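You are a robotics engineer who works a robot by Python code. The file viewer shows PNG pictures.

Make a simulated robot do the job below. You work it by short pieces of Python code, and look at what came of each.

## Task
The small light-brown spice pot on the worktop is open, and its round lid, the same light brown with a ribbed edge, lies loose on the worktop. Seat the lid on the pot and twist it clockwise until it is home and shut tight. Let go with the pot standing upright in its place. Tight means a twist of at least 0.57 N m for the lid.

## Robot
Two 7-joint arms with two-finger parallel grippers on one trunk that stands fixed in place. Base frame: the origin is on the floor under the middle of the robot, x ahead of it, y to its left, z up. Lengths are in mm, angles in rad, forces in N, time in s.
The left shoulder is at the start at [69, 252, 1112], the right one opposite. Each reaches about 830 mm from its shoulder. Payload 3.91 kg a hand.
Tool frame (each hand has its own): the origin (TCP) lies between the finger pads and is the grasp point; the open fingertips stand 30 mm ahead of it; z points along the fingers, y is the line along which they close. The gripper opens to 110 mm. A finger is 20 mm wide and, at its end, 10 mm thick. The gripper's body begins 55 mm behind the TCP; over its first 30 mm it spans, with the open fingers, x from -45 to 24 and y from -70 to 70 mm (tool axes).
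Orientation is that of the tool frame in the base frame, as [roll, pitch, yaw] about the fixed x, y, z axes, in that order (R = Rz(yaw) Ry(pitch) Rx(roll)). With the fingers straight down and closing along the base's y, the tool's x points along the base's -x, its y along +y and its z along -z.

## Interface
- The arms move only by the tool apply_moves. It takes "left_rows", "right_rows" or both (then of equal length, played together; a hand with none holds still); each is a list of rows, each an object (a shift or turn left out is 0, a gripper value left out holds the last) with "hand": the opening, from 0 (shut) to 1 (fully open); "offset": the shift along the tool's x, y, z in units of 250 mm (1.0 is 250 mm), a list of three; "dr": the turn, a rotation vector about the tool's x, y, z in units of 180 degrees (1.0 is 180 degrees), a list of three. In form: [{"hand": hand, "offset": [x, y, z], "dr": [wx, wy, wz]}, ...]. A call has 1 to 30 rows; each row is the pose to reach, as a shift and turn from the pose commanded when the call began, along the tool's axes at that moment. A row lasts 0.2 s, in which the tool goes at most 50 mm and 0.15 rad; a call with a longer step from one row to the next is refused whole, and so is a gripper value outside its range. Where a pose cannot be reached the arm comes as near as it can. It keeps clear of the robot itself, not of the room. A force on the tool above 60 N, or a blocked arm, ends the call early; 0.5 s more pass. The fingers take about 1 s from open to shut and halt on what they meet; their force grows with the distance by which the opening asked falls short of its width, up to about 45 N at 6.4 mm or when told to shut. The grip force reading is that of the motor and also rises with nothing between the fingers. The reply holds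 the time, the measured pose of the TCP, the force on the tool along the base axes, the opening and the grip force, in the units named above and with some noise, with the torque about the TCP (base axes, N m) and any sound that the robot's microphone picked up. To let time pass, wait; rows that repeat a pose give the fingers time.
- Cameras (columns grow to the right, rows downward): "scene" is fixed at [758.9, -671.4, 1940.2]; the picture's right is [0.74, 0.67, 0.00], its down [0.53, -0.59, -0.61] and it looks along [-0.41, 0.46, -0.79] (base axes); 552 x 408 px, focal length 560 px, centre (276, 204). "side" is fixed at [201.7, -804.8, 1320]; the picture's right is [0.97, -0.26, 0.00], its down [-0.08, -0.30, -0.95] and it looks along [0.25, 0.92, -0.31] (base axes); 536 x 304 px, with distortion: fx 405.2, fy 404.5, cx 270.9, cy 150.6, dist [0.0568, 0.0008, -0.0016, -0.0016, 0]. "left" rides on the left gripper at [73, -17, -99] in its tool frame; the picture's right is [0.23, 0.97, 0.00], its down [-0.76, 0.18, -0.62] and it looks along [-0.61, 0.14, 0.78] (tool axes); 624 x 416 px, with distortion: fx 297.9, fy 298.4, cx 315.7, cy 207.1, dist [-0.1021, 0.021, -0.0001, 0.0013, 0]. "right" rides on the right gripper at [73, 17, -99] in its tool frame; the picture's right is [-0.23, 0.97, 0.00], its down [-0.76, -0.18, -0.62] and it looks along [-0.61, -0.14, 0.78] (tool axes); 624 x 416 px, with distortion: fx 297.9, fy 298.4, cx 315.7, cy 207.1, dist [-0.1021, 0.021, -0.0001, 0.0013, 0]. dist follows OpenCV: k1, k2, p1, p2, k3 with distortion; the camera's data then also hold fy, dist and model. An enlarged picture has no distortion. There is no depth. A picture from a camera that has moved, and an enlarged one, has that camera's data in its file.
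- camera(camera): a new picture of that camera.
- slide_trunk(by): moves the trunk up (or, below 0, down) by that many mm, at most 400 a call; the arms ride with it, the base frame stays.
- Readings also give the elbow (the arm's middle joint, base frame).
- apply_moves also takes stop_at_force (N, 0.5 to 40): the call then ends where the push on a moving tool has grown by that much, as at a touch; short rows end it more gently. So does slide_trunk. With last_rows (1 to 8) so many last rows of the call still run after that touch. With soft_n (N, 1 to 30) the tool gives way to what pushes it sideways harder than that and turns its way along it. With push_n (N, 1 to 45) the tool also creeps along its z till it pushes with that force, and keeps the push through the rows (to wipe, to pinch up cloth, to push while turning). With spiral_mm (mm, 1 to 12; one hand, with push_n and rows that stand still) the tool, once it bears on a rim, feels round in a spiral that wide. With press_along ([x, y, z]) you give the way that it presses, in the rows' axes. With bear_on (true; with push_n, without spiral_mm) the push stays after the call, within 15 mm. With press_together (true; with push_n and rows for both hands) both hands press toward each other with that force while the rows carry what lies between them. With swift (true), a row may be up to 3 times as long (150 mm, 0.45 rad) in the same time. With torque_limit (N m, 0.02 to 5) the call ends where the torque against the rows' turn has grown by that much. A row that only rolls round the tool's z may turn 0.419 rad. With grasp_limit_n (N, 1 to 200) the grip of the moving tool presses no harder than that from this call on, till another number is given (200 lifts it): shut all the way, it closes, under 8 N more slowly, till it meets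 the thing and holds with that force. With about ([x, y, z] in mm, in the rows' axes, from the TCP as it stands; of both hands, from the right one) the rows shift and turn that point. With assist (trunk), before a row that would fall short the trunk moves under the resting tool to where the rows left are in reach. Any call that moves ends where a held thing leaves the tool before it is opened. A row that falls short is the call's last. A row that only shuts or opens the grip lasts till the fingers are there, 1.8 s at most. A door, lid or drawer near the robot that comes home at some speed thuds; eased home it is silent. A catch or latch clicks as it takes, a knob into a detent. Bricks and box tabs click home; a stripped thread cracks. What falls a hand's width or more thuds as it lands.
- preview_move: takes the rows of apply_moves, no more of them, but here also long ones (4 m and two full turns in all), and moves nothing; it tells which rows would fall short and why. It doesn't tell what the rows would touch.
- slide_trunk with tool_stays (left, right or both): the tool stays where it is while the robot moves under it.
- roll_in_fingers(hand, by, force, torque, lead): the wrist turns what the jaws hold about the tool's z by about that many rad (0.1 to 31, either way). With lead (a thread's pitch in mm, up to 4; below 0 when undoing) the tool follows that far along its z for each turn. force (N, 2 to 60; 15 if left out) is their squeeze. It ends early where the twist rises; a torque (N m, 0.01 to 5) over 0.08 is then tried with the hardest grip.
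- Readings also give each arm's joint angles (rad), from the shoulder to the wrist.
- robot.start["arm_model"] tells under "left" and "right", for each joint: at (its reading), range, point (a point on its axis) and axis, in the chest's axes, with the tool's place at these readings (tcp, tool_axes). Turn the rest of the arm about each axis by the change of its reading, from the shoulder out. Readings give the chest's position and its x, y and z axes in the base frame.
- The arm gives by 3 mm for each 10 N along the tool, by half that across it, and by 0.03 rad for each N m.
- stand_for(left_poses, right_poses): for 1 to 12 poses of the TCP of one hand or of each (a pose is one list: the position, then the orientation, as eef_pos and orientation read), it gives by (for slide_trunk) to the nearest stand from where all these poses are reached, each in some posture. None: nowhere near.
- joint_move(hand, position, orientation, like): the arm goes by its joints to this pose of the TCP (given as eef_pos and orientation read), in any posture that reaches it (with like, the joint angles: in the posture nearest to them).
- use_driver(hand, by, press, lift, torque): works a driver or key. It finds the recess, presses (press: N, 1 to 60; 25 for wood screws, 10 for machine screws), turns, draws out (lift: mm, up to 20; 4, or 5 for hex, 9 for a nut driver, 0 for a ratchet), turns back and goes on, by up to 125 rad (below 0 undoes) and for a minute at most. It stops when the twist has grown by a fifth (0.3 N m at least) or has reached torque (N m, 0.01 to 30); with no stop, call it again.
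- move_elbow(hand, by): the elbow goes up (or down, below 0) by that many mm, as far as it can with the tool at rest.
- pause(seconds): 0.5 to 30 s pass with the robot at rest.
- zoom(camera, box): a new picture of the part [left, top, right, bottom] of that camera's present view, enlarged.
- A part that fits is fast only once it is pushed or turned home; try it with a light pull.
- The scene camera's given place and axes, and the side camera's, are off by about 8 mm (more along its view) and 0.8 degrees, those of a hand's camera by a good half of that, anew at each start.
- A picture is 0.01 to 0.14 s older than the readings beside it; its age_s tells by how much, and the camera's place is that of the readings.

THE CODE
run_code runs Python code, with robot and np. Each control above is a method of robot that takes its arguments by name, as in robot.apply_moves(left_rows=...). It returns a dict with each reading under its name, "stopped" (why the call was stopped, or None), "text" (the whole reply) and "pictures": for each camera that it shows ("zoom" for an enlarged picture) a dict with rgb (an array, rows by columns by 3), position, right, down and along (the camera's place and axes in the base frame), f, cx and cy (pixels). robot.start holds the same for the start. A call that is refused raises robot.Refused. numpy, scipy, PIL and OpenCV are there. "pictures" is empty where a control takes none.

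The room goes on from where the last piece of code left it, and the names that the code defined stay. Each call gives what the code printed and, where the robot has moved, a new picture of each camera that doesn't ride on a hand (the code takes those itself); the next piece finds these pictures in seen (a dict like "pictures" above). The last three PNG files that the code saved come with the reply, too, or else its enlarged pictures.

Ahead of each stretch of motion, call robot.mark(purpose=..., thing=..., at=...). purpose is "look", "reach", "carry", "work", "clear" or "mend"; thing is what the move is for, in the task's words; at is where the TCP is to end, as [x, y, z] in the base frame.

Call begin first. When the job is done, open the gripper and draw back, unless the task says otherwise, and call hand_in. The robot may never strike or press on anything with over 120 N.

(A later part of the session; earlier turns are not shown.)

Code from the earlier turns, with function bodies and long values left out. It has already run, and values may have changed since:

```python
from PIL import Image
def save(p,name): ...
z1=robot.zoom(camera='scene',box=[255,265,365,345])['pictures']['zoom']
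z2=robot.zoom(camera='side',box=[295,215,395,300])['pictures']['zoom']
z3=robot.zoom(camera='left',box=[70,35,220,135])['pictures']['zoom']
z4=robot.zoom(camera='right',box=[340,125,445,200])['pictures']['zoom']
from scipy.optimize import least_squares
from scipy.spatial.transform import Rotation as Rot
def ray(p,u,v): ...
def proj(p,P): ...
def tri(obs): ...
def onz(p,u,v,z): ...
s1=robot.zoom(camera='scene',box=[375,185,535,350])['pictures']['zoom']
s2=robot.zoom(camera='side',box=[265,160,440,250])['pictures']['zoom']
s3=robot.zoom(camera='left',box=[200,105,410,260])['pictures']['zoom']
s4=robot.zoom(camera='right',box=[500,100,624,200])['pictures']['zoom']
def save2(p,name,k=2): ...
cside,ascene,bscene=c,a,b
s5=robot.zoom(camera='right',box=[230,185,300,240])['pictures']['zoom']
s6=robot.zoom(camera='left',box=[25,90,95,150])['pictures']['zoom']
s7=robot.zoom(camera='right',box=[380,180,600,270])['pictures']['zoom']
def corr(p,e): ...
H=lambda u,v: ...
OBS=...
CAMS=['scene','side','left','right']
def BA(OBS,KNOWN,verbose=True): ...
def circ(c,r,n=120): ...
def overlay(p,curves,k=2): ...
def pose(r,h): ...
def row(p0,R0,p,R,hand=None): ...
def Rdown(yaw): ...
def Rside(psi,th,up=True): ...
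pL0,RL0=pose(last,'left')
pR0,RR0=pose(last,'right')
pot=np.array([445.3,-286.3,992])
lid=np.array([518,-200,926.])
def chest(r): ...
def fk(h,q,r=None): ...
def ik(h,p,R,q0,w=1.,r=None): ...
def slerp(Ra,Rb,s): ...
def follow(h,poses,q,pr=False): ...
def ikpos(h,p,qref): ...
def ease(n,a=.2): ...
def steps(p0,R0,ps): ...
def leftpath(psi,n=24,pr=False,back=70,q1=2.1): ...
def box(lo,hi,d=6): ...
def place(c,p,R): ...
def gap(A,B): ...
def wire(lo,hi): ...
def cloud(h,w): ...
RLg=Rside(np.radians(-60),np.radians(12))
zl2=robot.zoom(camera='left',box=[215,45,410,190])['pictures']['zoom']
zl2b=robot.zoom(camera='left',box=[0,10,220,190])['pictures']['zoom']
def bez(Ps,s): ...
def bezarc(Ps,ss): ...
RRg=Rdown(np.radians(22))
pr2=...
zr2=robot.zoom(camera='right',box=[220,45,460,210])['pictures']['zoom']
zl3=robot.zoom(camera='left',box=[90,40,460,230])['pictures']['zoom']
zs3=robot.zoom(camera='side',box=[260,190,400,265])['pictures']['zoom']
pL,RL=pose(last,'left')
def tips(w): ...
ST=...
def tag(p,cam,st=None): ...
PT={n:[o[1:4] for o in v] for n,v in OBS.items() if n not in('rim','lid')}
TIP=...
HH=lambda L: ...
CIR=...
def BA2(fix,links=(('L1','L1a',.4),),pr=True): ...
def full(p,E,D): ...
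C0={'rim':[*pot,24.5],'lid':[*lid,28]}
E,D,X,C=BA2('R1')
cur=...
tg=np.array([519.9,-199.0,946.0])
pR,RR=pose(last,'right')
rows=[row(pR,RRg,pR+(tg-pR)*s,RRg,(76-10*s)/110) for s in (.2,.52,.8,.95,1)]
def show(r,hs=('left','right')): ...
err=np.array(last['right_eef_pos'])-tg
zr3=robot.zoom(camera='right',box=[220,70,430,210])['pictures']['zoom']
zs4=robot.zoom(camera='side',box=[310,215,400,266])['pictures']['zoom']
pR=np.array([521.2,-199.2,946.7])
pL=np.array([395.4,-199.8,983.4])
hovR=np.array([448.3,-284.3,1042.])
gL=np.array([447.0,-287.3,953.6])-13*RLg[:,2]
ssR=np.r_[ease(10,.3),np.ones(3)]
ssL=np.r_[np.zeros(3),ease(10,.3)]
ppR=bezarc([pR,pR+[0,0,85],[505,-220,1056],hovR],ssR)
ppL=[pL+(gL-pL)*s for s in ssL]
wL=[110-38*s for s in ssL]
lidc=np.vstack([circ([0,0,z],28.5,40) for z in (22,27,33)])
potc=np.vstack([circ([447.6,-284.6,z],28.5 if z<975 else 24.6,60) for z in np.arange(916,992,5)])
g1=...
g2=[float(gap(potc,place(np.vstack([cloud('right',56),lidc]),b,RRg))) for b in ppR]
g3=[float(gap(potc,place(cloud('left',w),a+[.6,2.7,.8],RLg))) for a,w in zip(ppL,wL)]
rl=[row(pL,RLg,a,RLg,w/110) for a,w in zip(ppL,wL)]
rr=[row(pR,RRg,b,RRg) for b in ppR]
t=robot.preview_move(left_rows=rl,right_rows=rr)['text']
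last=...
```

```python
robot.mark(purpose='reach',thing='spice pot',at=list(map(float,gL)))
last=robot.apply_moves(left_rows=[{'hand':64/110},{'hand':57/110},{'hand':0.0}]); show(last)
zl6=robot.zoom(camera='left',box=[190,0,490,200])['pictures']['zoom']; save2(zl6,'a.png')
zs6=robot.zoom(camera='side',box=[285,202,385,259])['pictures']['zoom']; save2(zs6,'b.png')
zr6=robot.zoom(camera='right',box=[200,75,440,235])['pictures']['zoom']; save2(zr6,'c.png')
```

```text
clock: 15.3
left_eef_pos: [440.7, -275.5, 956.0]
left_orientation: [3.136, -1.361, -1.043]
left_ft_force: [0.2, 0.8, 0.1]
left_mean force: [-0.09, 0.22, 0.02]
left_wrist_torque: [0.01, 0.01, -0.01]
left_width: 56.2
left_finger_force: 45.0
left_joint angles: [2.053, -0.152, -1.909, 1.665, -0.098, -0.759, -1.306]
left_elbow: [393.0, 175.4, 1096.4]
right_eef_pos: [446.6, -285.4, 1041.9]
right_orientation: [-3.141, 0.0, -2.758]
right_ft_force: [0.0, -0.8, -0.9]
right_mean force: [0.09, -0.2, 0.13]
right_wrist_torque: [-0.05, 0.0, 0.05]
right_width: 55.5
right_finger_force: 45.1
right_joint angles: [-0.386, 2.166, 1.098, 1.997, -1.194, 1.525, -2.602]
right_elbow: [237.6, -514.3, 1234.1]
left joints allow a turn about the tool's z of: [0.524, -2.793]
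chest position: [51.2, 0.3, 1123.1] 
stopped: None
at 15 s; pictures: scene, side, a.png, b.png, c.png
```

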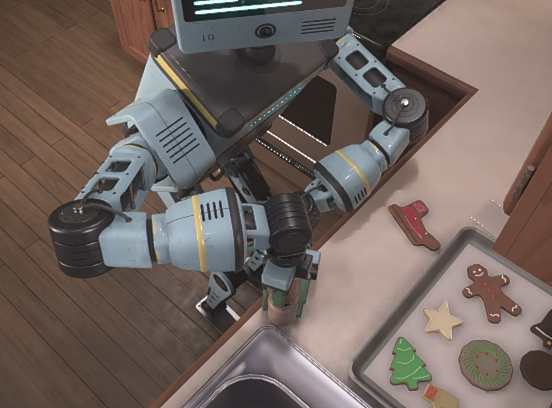

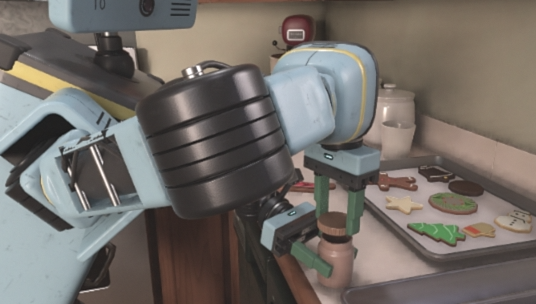

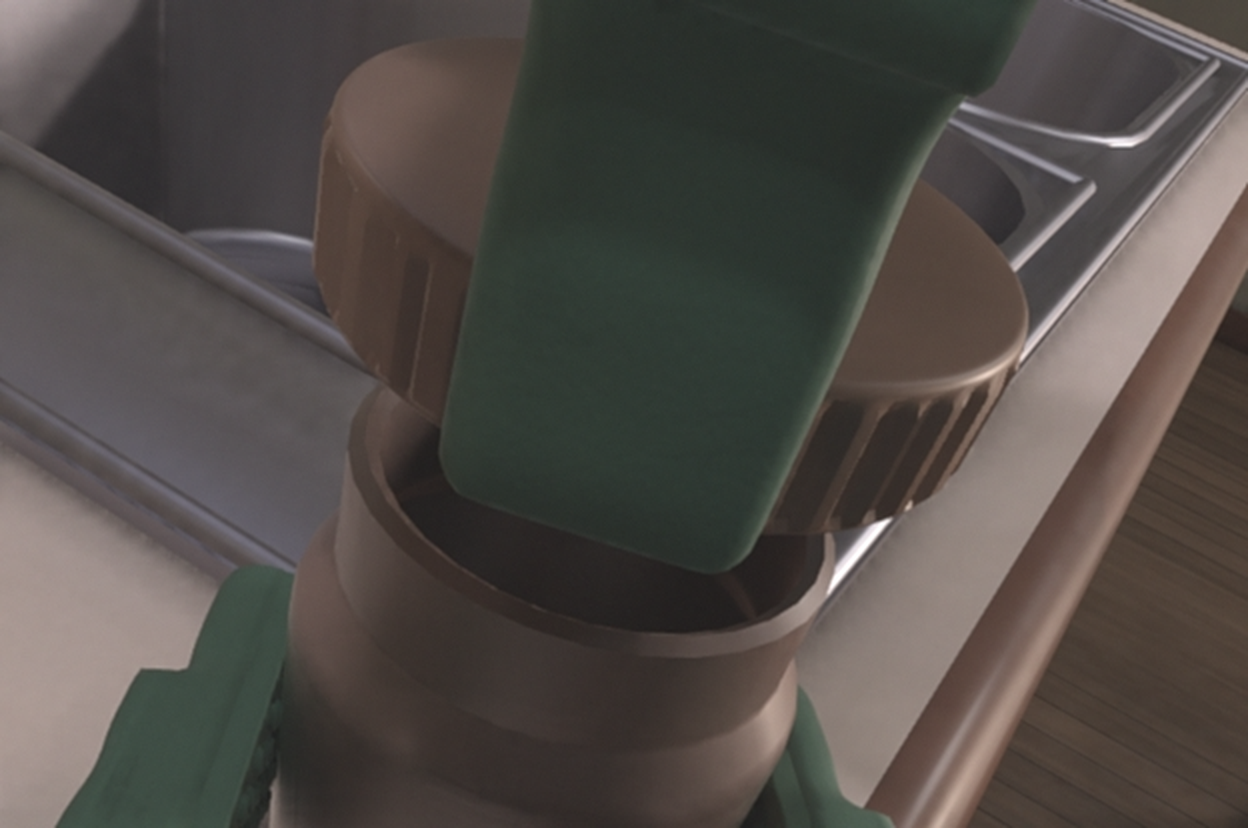

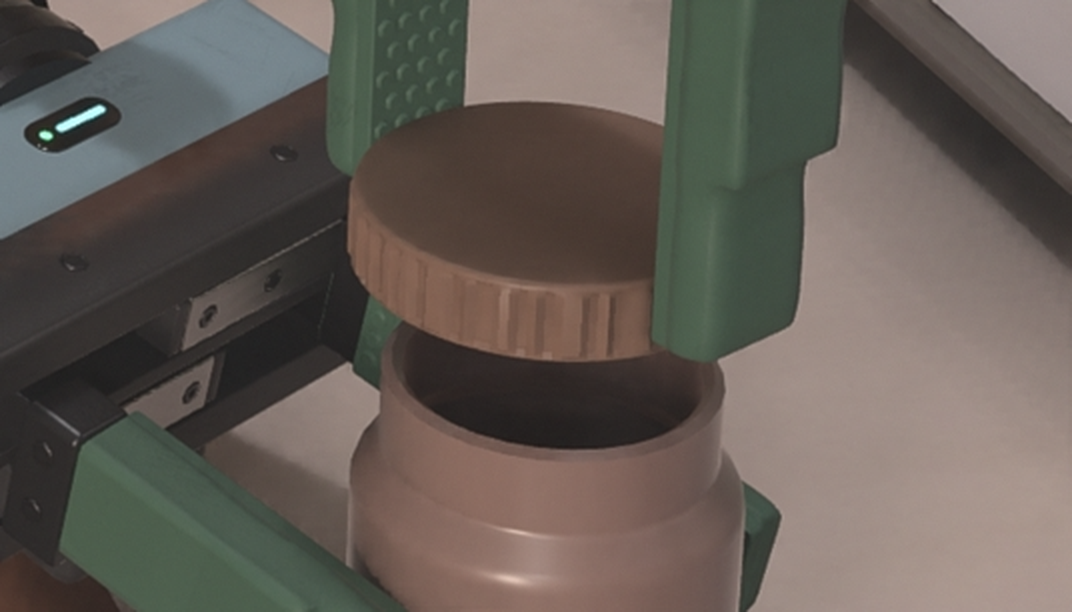

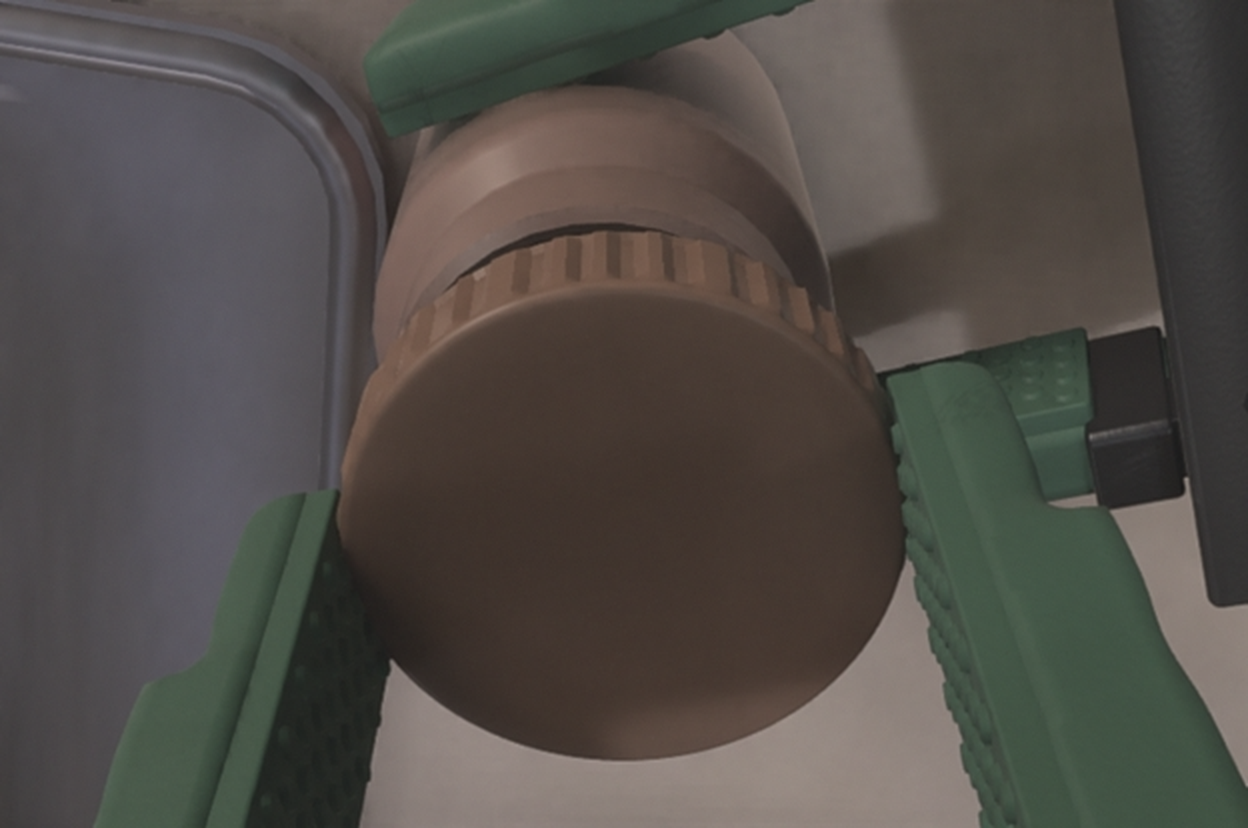

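```python
ST['L2']=pose(last,'left');ST['R2']=pose(last,'right')
tag(zl6,'left','L2');tag(zr6,'right','R2');tag(zs6,'side')
CIR['rim2']=[(zl6,HH([(349,440),(385,535),(470,600),(570,641),(690,657),(780,640),(834,565)])),(zs6,HH([(382,370),(450,438),(580,462),(670,444),(724,385)])),(zr6,HH([(600,205),(500,228),(700,218),(770,258),(440,275)]))]
CIR['lid2']=[(zl6,HH([(329,115),(450,39),(370,60),(400,215),(465,260),(1028,320),(980,228),(900,398),(985,382)])),(zs6,HH([(530,101),(352,185),(430,263),(560,290),(640,283),(650,120),(420,120)])),(zr6,HH([(630,760),(339,520),(620,280),(905,520),(440,703),(820,688),(450,333),(800,338)]))]
CIR['lidb']=[(zl6,HH([(314,265),(345,340),(420,410),(790,534),(880,521),(945,485)])),(zs6,HH([(349,255),(400,320),(480,351),(570,362),(640,356)])),(zr6,HH([(610,231),(500,257),(720,245),(410,320),(820,305)]))]
TIP+=[(zr6,'R2',[10,28,30],*H(887,376)),(zr6,'R2',[10,-28,30],*H(337,490)),(zr6,'R2',[-10,-28,30],*H(391,660))]
C0.update({'rim2':list(C['rim']),'lid2':[447,-285,1020,28],'lidb':[447,-285,1009,28.3]})
E,D,X,C=BA2('R2')
print('lid top - rim',C['lid2'][:3]-C['rim2'][:3],'bottom',C['lidb'][:3]-C['rim2'][:3])
print('lid in tool',ST['R2'][1].T@(C['lid2'][:3]-ST['R2'][0]))
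```

```text
cost 51.264376530566835 328 4.717110273002408
scene [ 2.9  2.  -3.8] [-0.89  0.45 -0.02]
side [ 1.  -0.3  5.3] [-0.49 -0.08  0.46]
left [ 1.   0.6 -4. ] [-0.25 -0.06 -0.21]
right [-2.1 -3.8 -6.6] [ 0.04 -0.11 -0.16]
L0 [ 0.5 -3.2 -0.8] [ 0.06  0.04 -0.09]
R0 [ 1.7  1.2 -1.9] [-0.14  0.01  0.01]
L1 [-0.4  0.7  0.4] [0.12 0.01 0.04]
R1 [-1.  -1.6 -0.4] [-0.11  0.05 -0.  ]
L1a [-0.7  0.6  0.2] [0.12 0.02 0.02]
L2 [-0.8  2.8 -0.8] [-0.02  0.11 -0.  ]
R2 [-0. -0.  0.] [-0.03 -0.06  0.  ]
rim [ 446.6 -286.5  990.6   24.5] [0.8 1.5 1.1 0.2]
lid [ 518.6 -201.1  924.8   27.9] [1.  1.5 1.3 0.2]
rim2 [ 446.9 -285.3  989.8   24.8] [0.8 0.6 1.4 0.3]
lid2 [ 446.3 -283.6 1018.1   28.3] [0.8 0.5 1.2 0.3]
lidb [ 446.4 -283.6 1007.    28.6] [0.8 0.6 1.3 0.5]
{'dot': np.float64(923.0), 'dot3': np.float64(923.8), 'line': np.float64(923.4), 'eye1': np.float64(927.8), 'eye2': np.float64(927.5), 'but3': np.float64(927.1), 'corner': np.float64(917.7), 'star1': np.float64(924.9), 'star2': np.float64(924.9), 'star3': np.float64(925.5), 'dr1': np.float64(743.2), 'dr2': np.float64(743.1), 'tr1': np.float64(925.6), 'tr2': np.float64(925.4), 'tr3': np.float64(925.7)}
lid top - rim [-0.53855687  1.6775857  28.27254676] bottom [-0.4284081   1.66157594 17.17379225]
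lid in tool [-0.42806055  1.80779735 23.82142627]
at 15 s; pictures: none, as the robot has not moved
```

```python
for n in ('rim2','lid2','lidb'):
    for p,L in CIR[n]:
        q=full(p,E,D); print(n,p['cam'],[round(float(np.linalg.norm(onz(q,u,v,C[n][2])[:2]-C[n][:2])-C[n][3]),1) for u,v in L])
r2=C['rim2']
cur=[circ(C['lid2'],C['lid2'][3]),circ(C['lidb'],C['lidb'][3]),circ(r2,r2[3]),circ(r2[:3]-[0,0,11.5],r2[3]),circ(r2[:3]-[0,0,19],28.5)]
cur+=[place(t,*ST['R2']) for t in [wire([-10,28,10],[10,38,30]),wire([-10,-38,10],[10,-28,30])]]
for p,nm in ((zl6,'a'),(zs6,'b'),(zr6,'c')):
    q=full(p,E,D); q['rgb']=np.clip(q['rgb']*1.5,0,255).astype(np.uint8); Image.fromarray(overlay(q,cur)).save(nm+'.png')
```

```text
rim2 left [-0.1, 0.2, -0.1, -0.2, -0.3, 0.0, -0.2]
rim2 side [-0.3, 0.2, 0.1, -0.2, 0.1]
rim2 right [-0.2, 0.0, 0.4, 1.0, -0.1]
lid2 left [0.4, 0.0, -0.1, -0.0, -0.3, -0.3, 0.1, 0.6, 0.4]
lid2 side [0.4, 0.1, 0.3, 0.1, -0.5, 0.4, -0.6]
lid2 right [0.1, 0.0, 0.0, -0.2, -0.1, -0.4, -0.1, -0.5]
lidb left [0.1, 0.0, -0.1, 0.0, -0.1, 0.1]
lidb side [0.1, 0.2, 0.1, 0.0, -0.1]
lidb right [-0.1, -0.1, 0.0, -0.0, -0.1]
at 15 s; pictures: a.png, b.png, c.png
```

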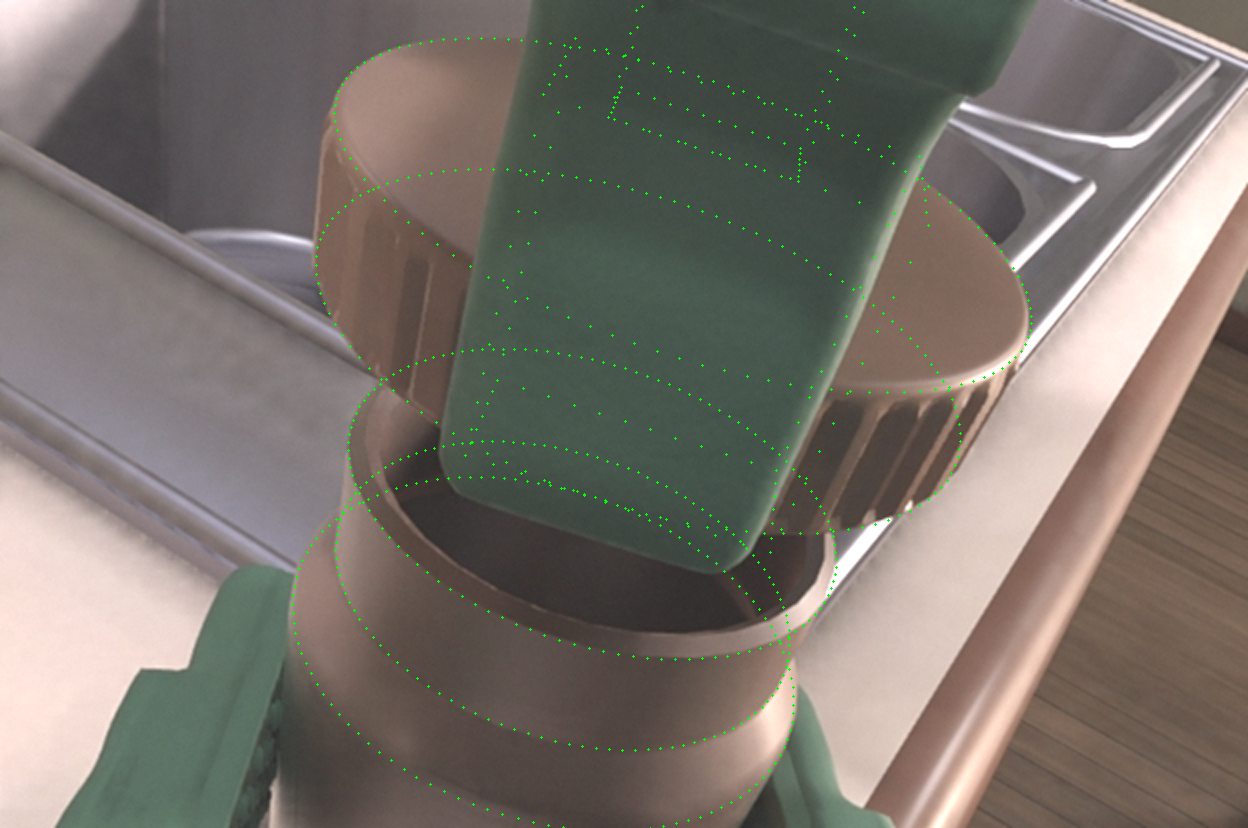

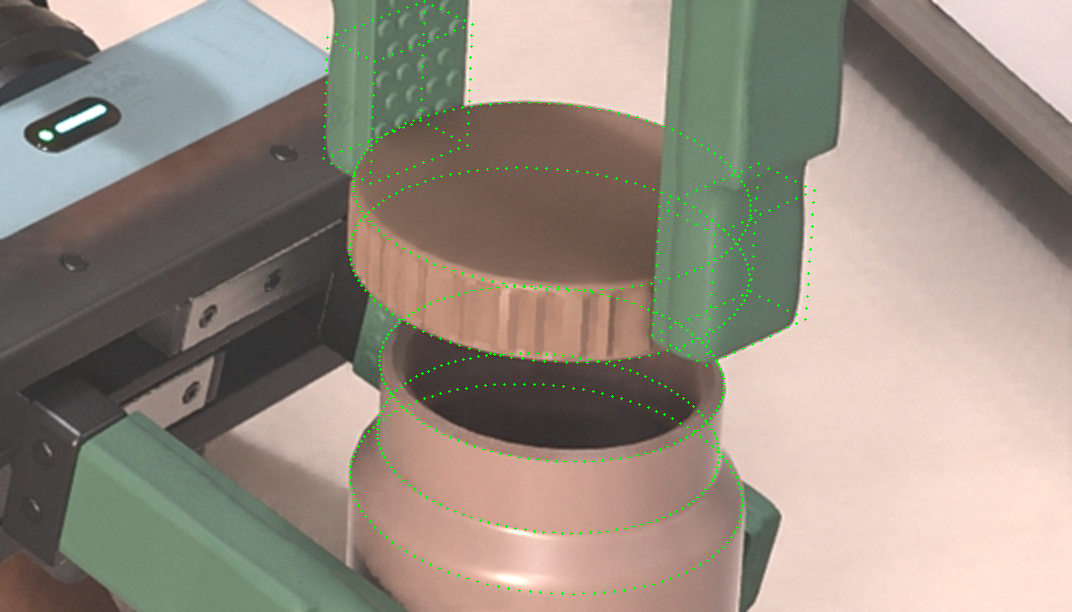

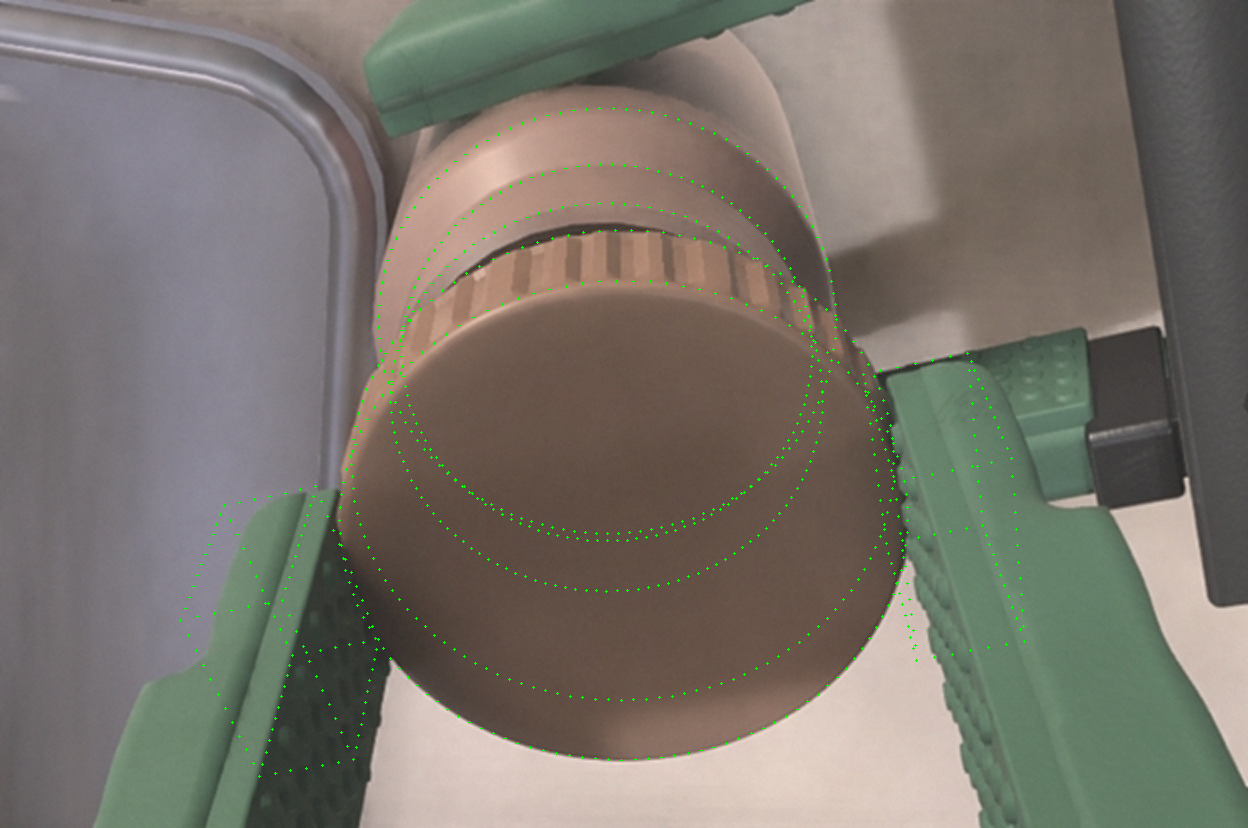

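```python
for p in (z4,zr2,zr6,z3,zl2,zl3,zl6): print(p['st'],(ST[p['st']][1].T@(p['position']-ST[p['st']][0])).round(1))
ST_read=dict(ST)
for p in (z4,zr2,zr6,z3,zl2,zl3,zl6):
    R_=ST[p['st']][1]; ST[p['st']]=(p['position']-R_@[73,17 if p['cam']=='right' else -17,-99],R_)
E,D,X,C=BA2('R2')
print('lid top - rim',C['lid2'][:3]-C['rim2'][:3],'bottom',C['lidb'][:3]-C['rim2'][:3])
print('lid in tool',ST['R2'][1].T@(C['lid2'][:3]-ST['R2'][0]))
```

```text
R0 [  73.3   18.  -100.4]
R1 [ 73.6  16.6 -98.9]
R2 [ 73.2  19.5 -99. ]
L0 [ 73.6 -15.5 -97.3]
L1a [ 73.9 -17.6 -99.9]
L1 [ 74.  -17.4 -99.8]
L2 [  73.7  -17.2 -100.3]
cost 39.86868624853763 328 4.831815518239733
scene [ 2.7  1.1 -2.9] [-0.91  0.46  0.01]
side [ 0.3 -0.8  6.2] [-0.53 -0.07  0.44]
left [ 0.9  0.3 -4.9] [-0.23 -0.05 -0.21]
right [-1.9 -4.3 -6.7] [ 0.02 -0.1  -0.24]
L0 [ 0.8 -2.6 -0.9] [ 0.06  0.07 -0.09]
R0 [ 1.9  0.9 -2.4] [-0.05 -0.01 -0.02]
L1 [-1.2  0.3 -0.3] [0.12 0.02 0.04]
R1 [-1.1 -1.3 -0.1] [-0.09  0.06  0.04]
L1a [-1.4  0.3 -0.6] [0.13 0.03 0.04]
L2 [-1.6  2.1 -1.5] [-0.01  0.1  -0.  ]
R2 [ 0. -0.  0.] [-0.03 -0.07  0.  ]
rim [ 445.9 -286.2  990.8   24.5] [0.8 1.4 1.1 0.2]
lid [ 518.  -200.7  924.9   27.9] [1.  1.5 1.3 0.2]
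rim2 [ 446.1 -285.2  990.1   24.7] [0.8 0.5 1.4 0.3]
lid2 [ 445.5 -283.5 1018.4   28.2] [0.8 0.4 1.2 0.3]
lidb [ 445.7 -283.5 1007.3   28.5] [0.8 0.5 1.3 0.5]
{'dot': np.float64(922.8), 'dot3': np.float64(923.6), 'line': np.float64(923.2), 'eye1': np.float64(927.6), 'eye2': np.float64(927.4), 'but3': np.float64(927.0), 'corner': np.float64(917.5), 'star1': np.float64(924.9), 'star2': np.float64(924.9), 'star3': np.float64(925.5), 'dr1': np.float64(744.9), 'dr2': np.float64(744.7), 'tr1': np.float64(925.9), 'tr2': np.float64(925.4), 'tr3': np.float64(925.8)}
lid top - rim [-0.57721912  1.71208561 28.21747528] bottom [-0.45201677  1.68119121 17.1399589 ]
lid in tool [ 0.0411497  -0.25201919 23.55837781]
at 15 s; pictures: none, as the robot has not moved
```

```python
pR=np.array(last['right_eef_pos']); zrim=pR[2]-17.1
d=np.array([0.5,-1.7,0])
rows=[row(pR,RRg,pR+d*min(1,dz/9)-[0,0,dz],RRg) for dz in (4.5,9,13.5,16.5,18.5,20.5,22,23.5,25,26.5,28)]
robot.mark(purpose='carry',thing='lid',at=list(map(float,pR+d-[0,0,23])))
last=robot.apply_moves(right_rows=rows,stop_at_force=4); show(last)
print('below rim by',zrim-last['right_eef_pos'][2])
def looks():
    a=robot.zoom(camera='left',box=[190,0,490,200])['pictures']['zoom']; save2(a,'a.png')
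    b=robot.zoom(camera='side',box=[285,202,385,259])['pictures']['zoom']; save2(b,'b.png')
    return a,b
zl7,zs7=looks()
```

```text
clock: 17.9
left_eef_pos: [440.9, -275.4, 956.3]
left_orientation: [3.141, -1.364, -1.048]
left_ft_force: [-0.5, 0.6, 0.0]
left_wrist_torque: [-0.03, -0.08, 0.04]
left_width: 56.2
left_finger_force: 45.2
left_joint angles: [2.054, -0.15, -1.909, 1.667, -0.099, -0.761, -1.306]
left_elbow: [390.5, 172.3, 1099.2]
right_eef_pos: [448.0, -285.4, 1019.6]
right_orientation: [-3.141, 0.0, -2.758]
right_ft_force: [-0.9, -0.7, 0.2]
right_wrist_torque: [0.03, 0.04, -0.04]
right_width: 55.5
right_finger_force: 44.8
right_joint angles: [-0.433, 2.152, 1.093, 2.014, -1.239, 1.494, -2.594]
right_elbow: [241.9, -518.8, 1223.7]
right joints allow a turn about the tool's z of: [5.76, -0.349]
chest position: [51.3, 0.3, 1122.4]
stopped in row 10 (right hand): the force on the tool changed by as much as was asked; the commanded pose now lies on the row's line, as far along as the tool got 
stopped: stopped in row 10 (right hand): the force on the tool changed by as much as was asked; the commanded pose now lies on the row's line, as far along as the tool got
below rim by 5.200000000000159
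at 18 s; pictures: scene, side, a.png, b.png
```

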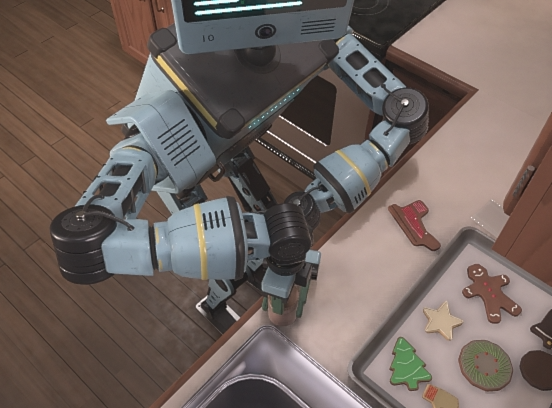

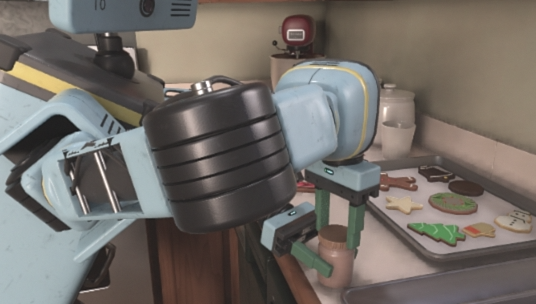

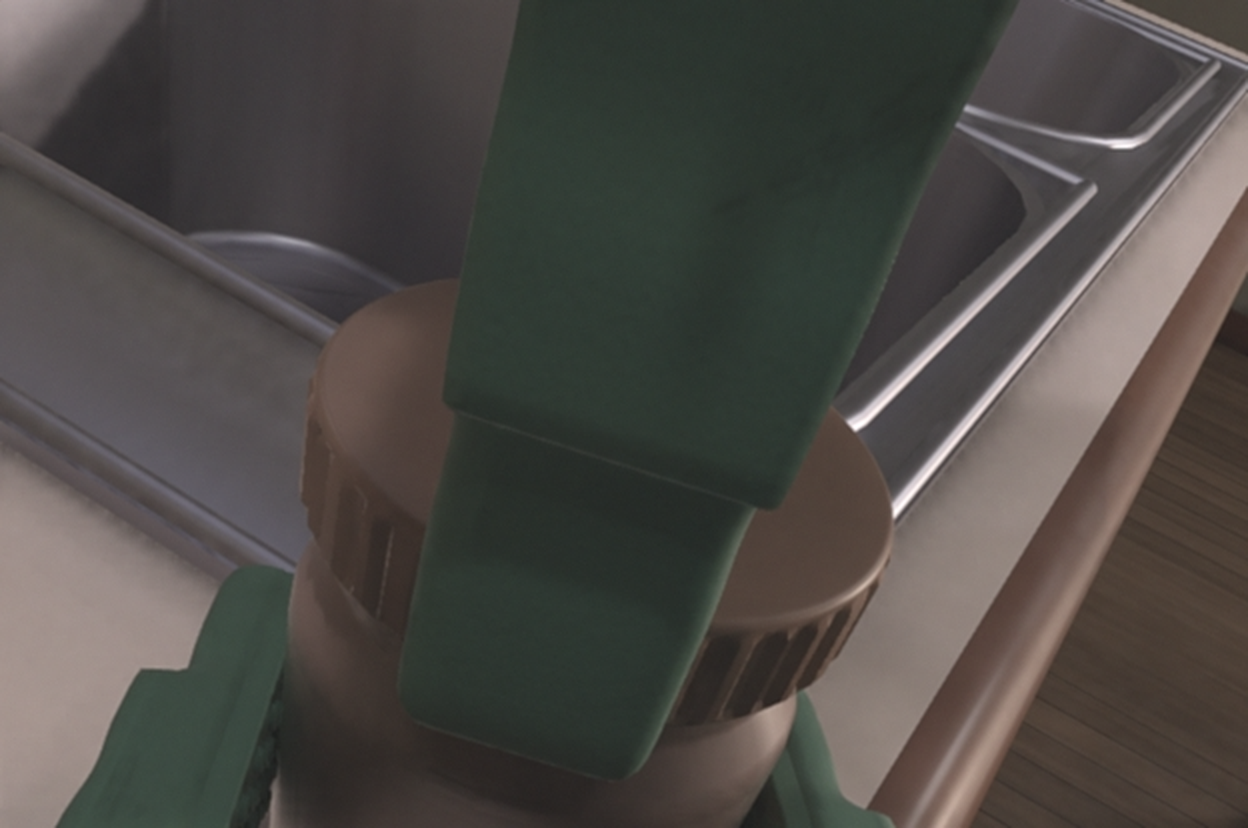

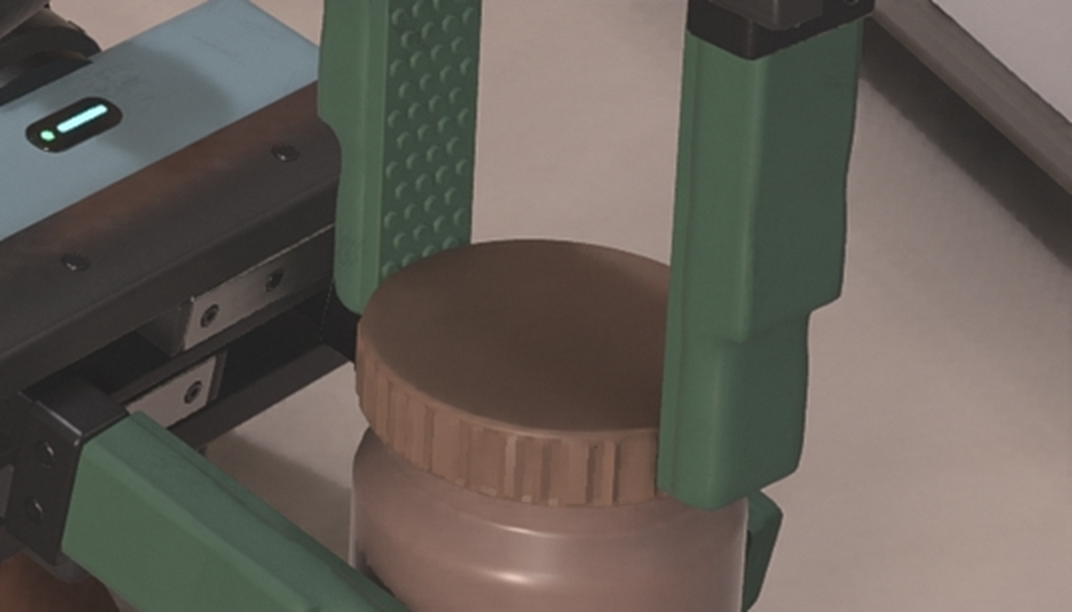

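```python
st=[.12,.22]+[.27]*14+[.18,.13]+[.085]*12
ang=np.cumsum(st); print(len(st),ang[-1])
rows=[{'dr':[0,0,float(a/np.pi)]} for a in ang]
t=robot.preview_move(right_rows=rows)['text']; print(t)
j70=last['right_joint angles'][6]; z0=last['right_eef_pos'][2]
if 'every row' in t:
    robot.mark(purpose='work',thing='lid',at=[448.0,-285.4,1016.5])
    last=robot.apply_moves(right_rows=rows,push_n=6,torque_limit=0.35); show(last)
    print('turned',last['right_joint angles'][6]-j70,'sank',z0-last['right_eef_pos'][2])
    zl8,zs8=looks()
```

```text
30 5.449999999999999
every row is in reach
clock: 22.2
left_eef_pos: [441.2, -275.9, 955.0]
left_orientation: [3.132, -1.361, -1.036]
left_ft_force: [-0.3, -0.5, 0.3]
left_wrist_torque: [0.04, -0.01, 0.45]
left_width: 56.3
left_finger_force: 44.3
left_joint angles: [2.056, -0.152, -1.908, 1.665, -0.094, -0.763, -1.307]
left_elbow: [392.4, 176.1, 1098.4]
right_eef_pos: [446.8, -285.7, 1017.5]
right_orientation: [3.141, 0.005, -0.886]
right_ft_force: [-0.3, 0.4, -0.2]
right_wrist_torque: [0.04, -0.03, -0.43]
right_width: 55.5
right_finger_force: 44.9
right_joint angles: [0.019, 2.492, 0.417, 2.016, -0.887, 1.059, 1.571]
right_elbow: [218.4, -444.2, 1338.3]
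right joints allow a turn about the tool's z of: [1.396, -4.712]
chest position: [51.4, 0.2, 1122.4]
stopped in row 20 (right hand): the torque grew by the amount asked; the commanded pose is now the measured one 
stopped: stopped in row 20 (right hand): the torque grew by the amount asked; the commanded pose is now the measured one
turned 4.165 sank 2.1000000000000227
at 22 s; pictures: scene, side, a.png, b.png
```

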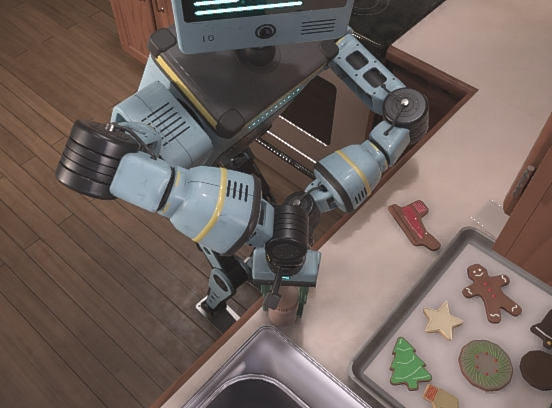

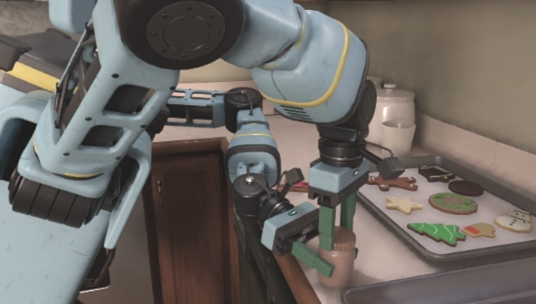

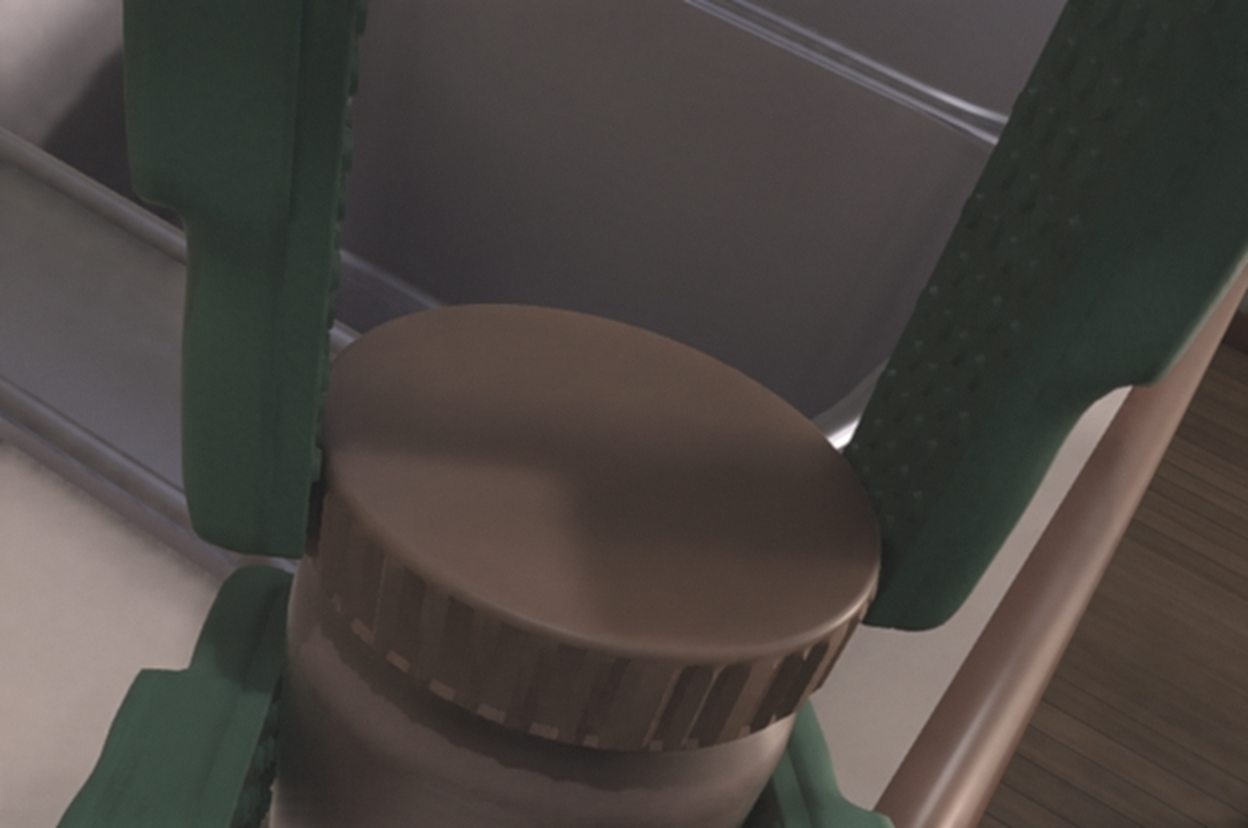

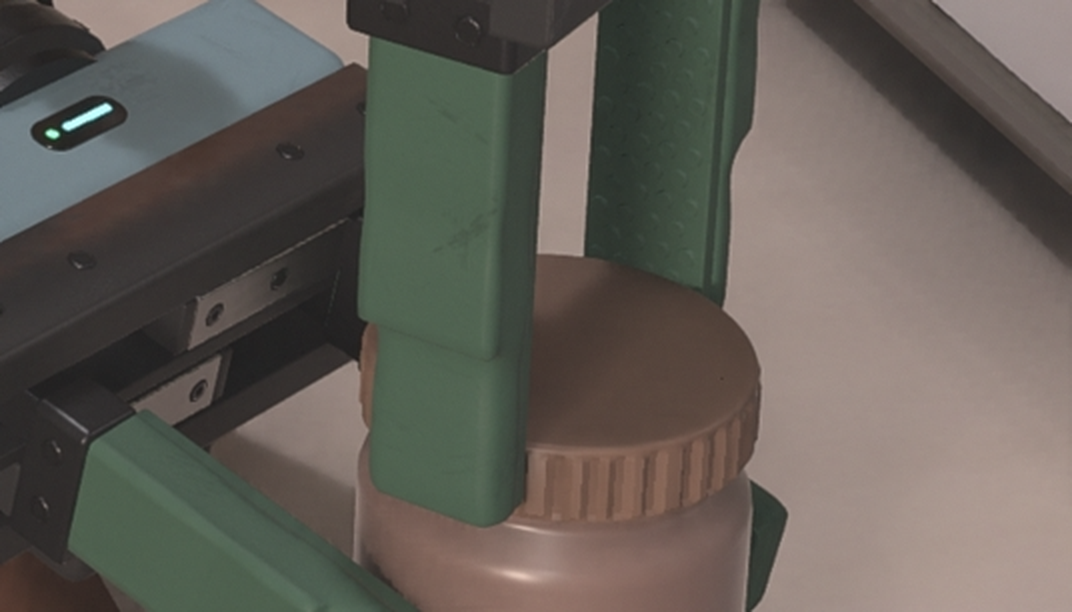

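```python
y0=last['right_orientation'][2]
rows=[{'dr':[0,0,float(.03*(i+1)/np.pi)]} for i in range(24)]
robot.mark(purpose='work',thing='lid',at=[447.0,-285.6,1017.3])
last=robot.apply_moves(right_rows=rows,push_n=5,torque_limit=0.35); show(last)
print('turned',y0-last['right_orientation'][2])
zl9,zs9=looks()
```

```text
clock: 23.4
left_eef_pos: [441.0, -275.5, 954.9]
left_orientation: [3.138, -1.363, -1.068]
left_ft_force: [0.4, -0.1, 0.0]
left_wrist_torque: [0.0, -0.02, 0.1]
left_width: 56.3
left_finger_force: 44.2
left_joint angles: [2.056, -0.141, -1.908, 1.663, -0.108, -0.73, -1.306]
left_elbow: [392.3, 178.2, 1099.5]
right_eef_pos: [446.3, -285.5, 1017.4]
right_orientation: [3.14, 0.004, -0.925]
right_ft_force: [-0.2, -0.3, -0.8]
right_wrist_torque: [-0.03, -0.03, -0.11]
right_width: 55.5
right_finger_force: 44.6
right_joint angles: [0.026, 2.499, 0.408, 2.018, -0.88, 1.051, 1.604]
right_elbow: [219.3, -443.7, 1341.0]
right joints allow a turn about the tool's z of: [1.396, -4.887]
chest position: [51.3, 0.2, 1122.4]
stopped in row 4 (right hand): the torque grew by the amount asked; the commanded pose is now the measured one 
stopped: stopped in row 4 (right hand): the torque grew by the amount asked; the commanded pose is now the measured one
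turned 0.039000000000000035
at 23 s; pictures: scene, side, a.png, b.png
```

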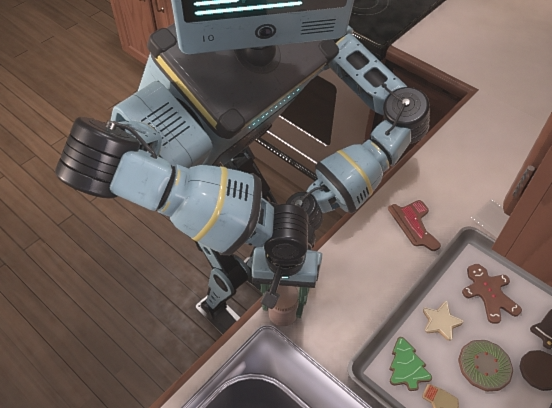

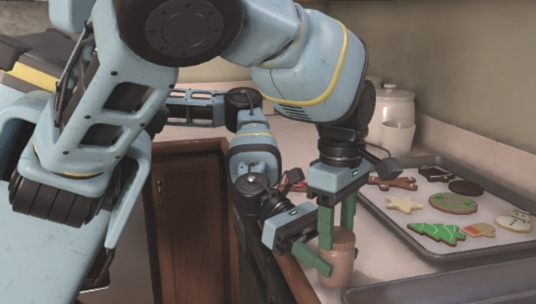

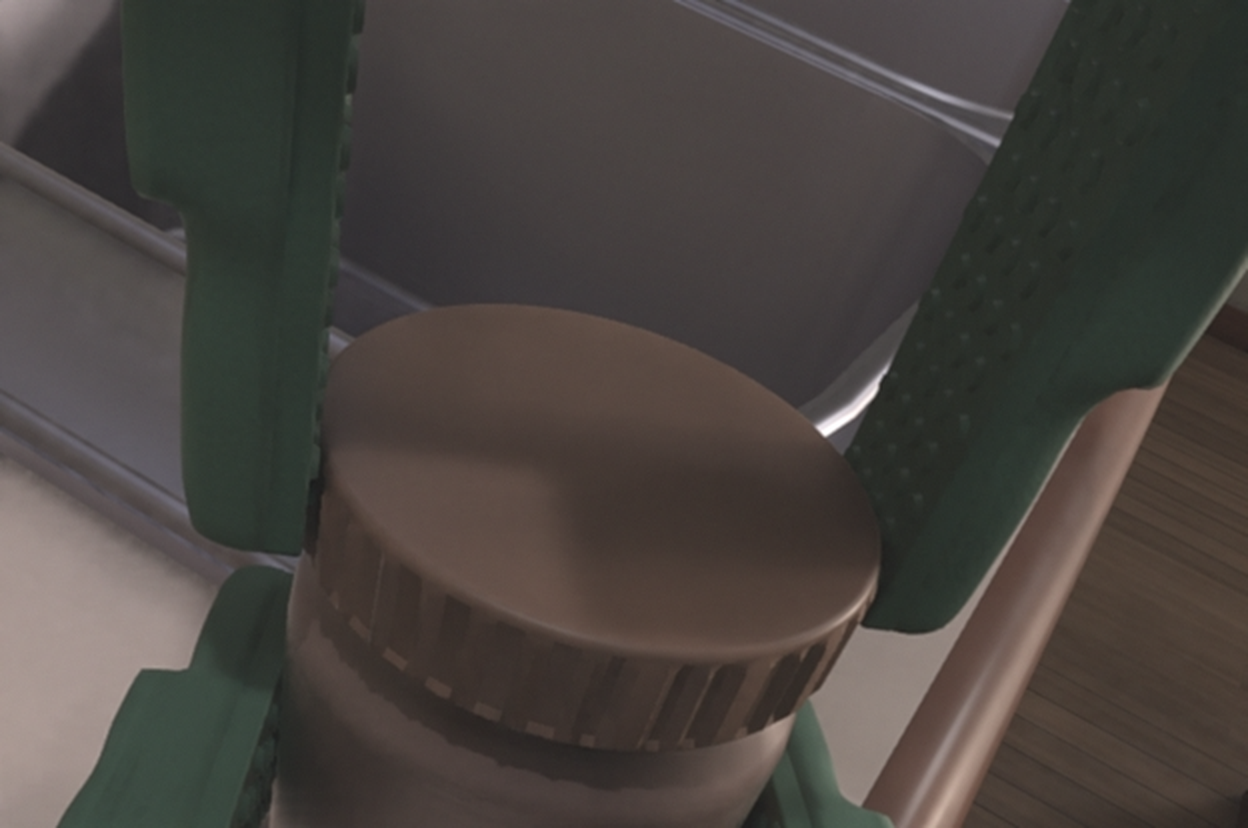

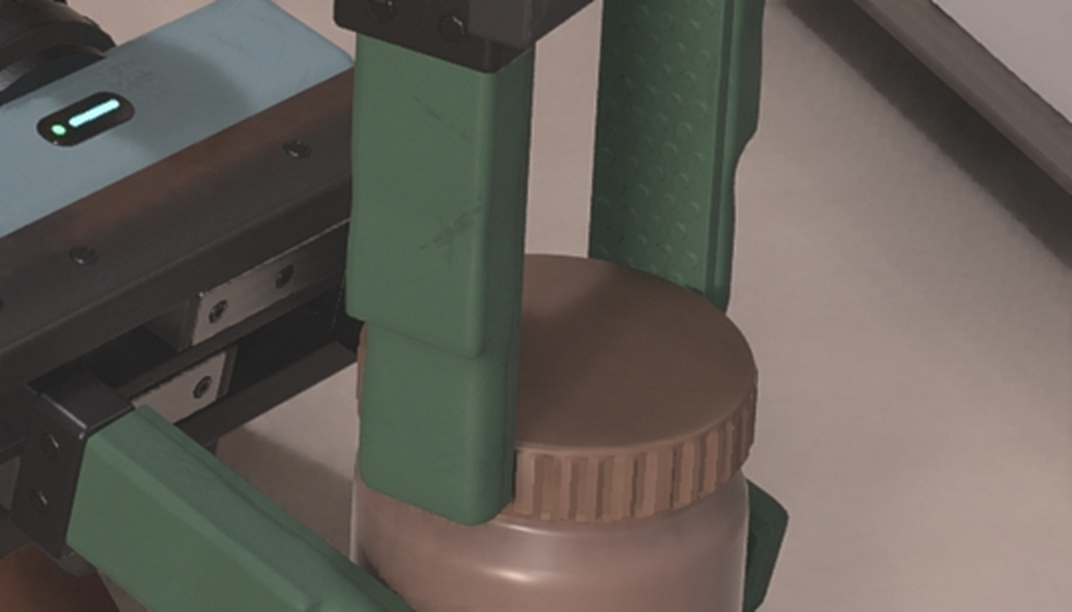

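```python
y0=last['right_orientation'][2]; yl0=last['left_orientation'][2]
rows=[{'dr':[0,0,float(a/np.pi)]} for a in (.016,.032,.046)]
last=robot.apply_moves(right_rows=rows,torque_limit=0.95); show(last)
print('turned',y0-last['right_orientation'][2],yl0-last['left_orientation'][2])
zl10,zs10=looks()
```

```text
clock: 24.3
left_eef_pos: [441.2, -275.4, 955.0]
left_orientation: [3.128, -1.362, -1.076]
left_ft_force: [2.3, -1.3, 0.3]
left_wrist_torque: [0.01, 0.05, -0.5]
left_width: 56.3
left_finger_force: 44.0
left_joint angles: [2.058, -0.134, -1.906, 1.662, -0.113, -0.7, -1.304]
left_elbow: [394.4, 176.8, 1095.5]
right_eef_pos: [446.5, -285.4, 1017.5]
right_orientation: [3.138, 0.006, -0.947]
right_ft_force: [-2.0, 0.9, 1.0]
right_wrist_torque: [0.0, 0.07, 0.47]
right_width: 55.5
right_finger_force: 44.8
right_joint angles: [-0.01, 2.442, 0.478, 2.016, -0.939, 1.11, 1.674]
right_elbow: [219.2, -456.1, 1327.7]
right joints allow a turn about the tool's z of: [1.396, -4.887]
chest position: [50.6, 1.1, 1122.0] 
stopped: None
turned 0.02199999999999991 0.008000000000000007
at 24 s; pictures: scene, side, a.png, b.png
```

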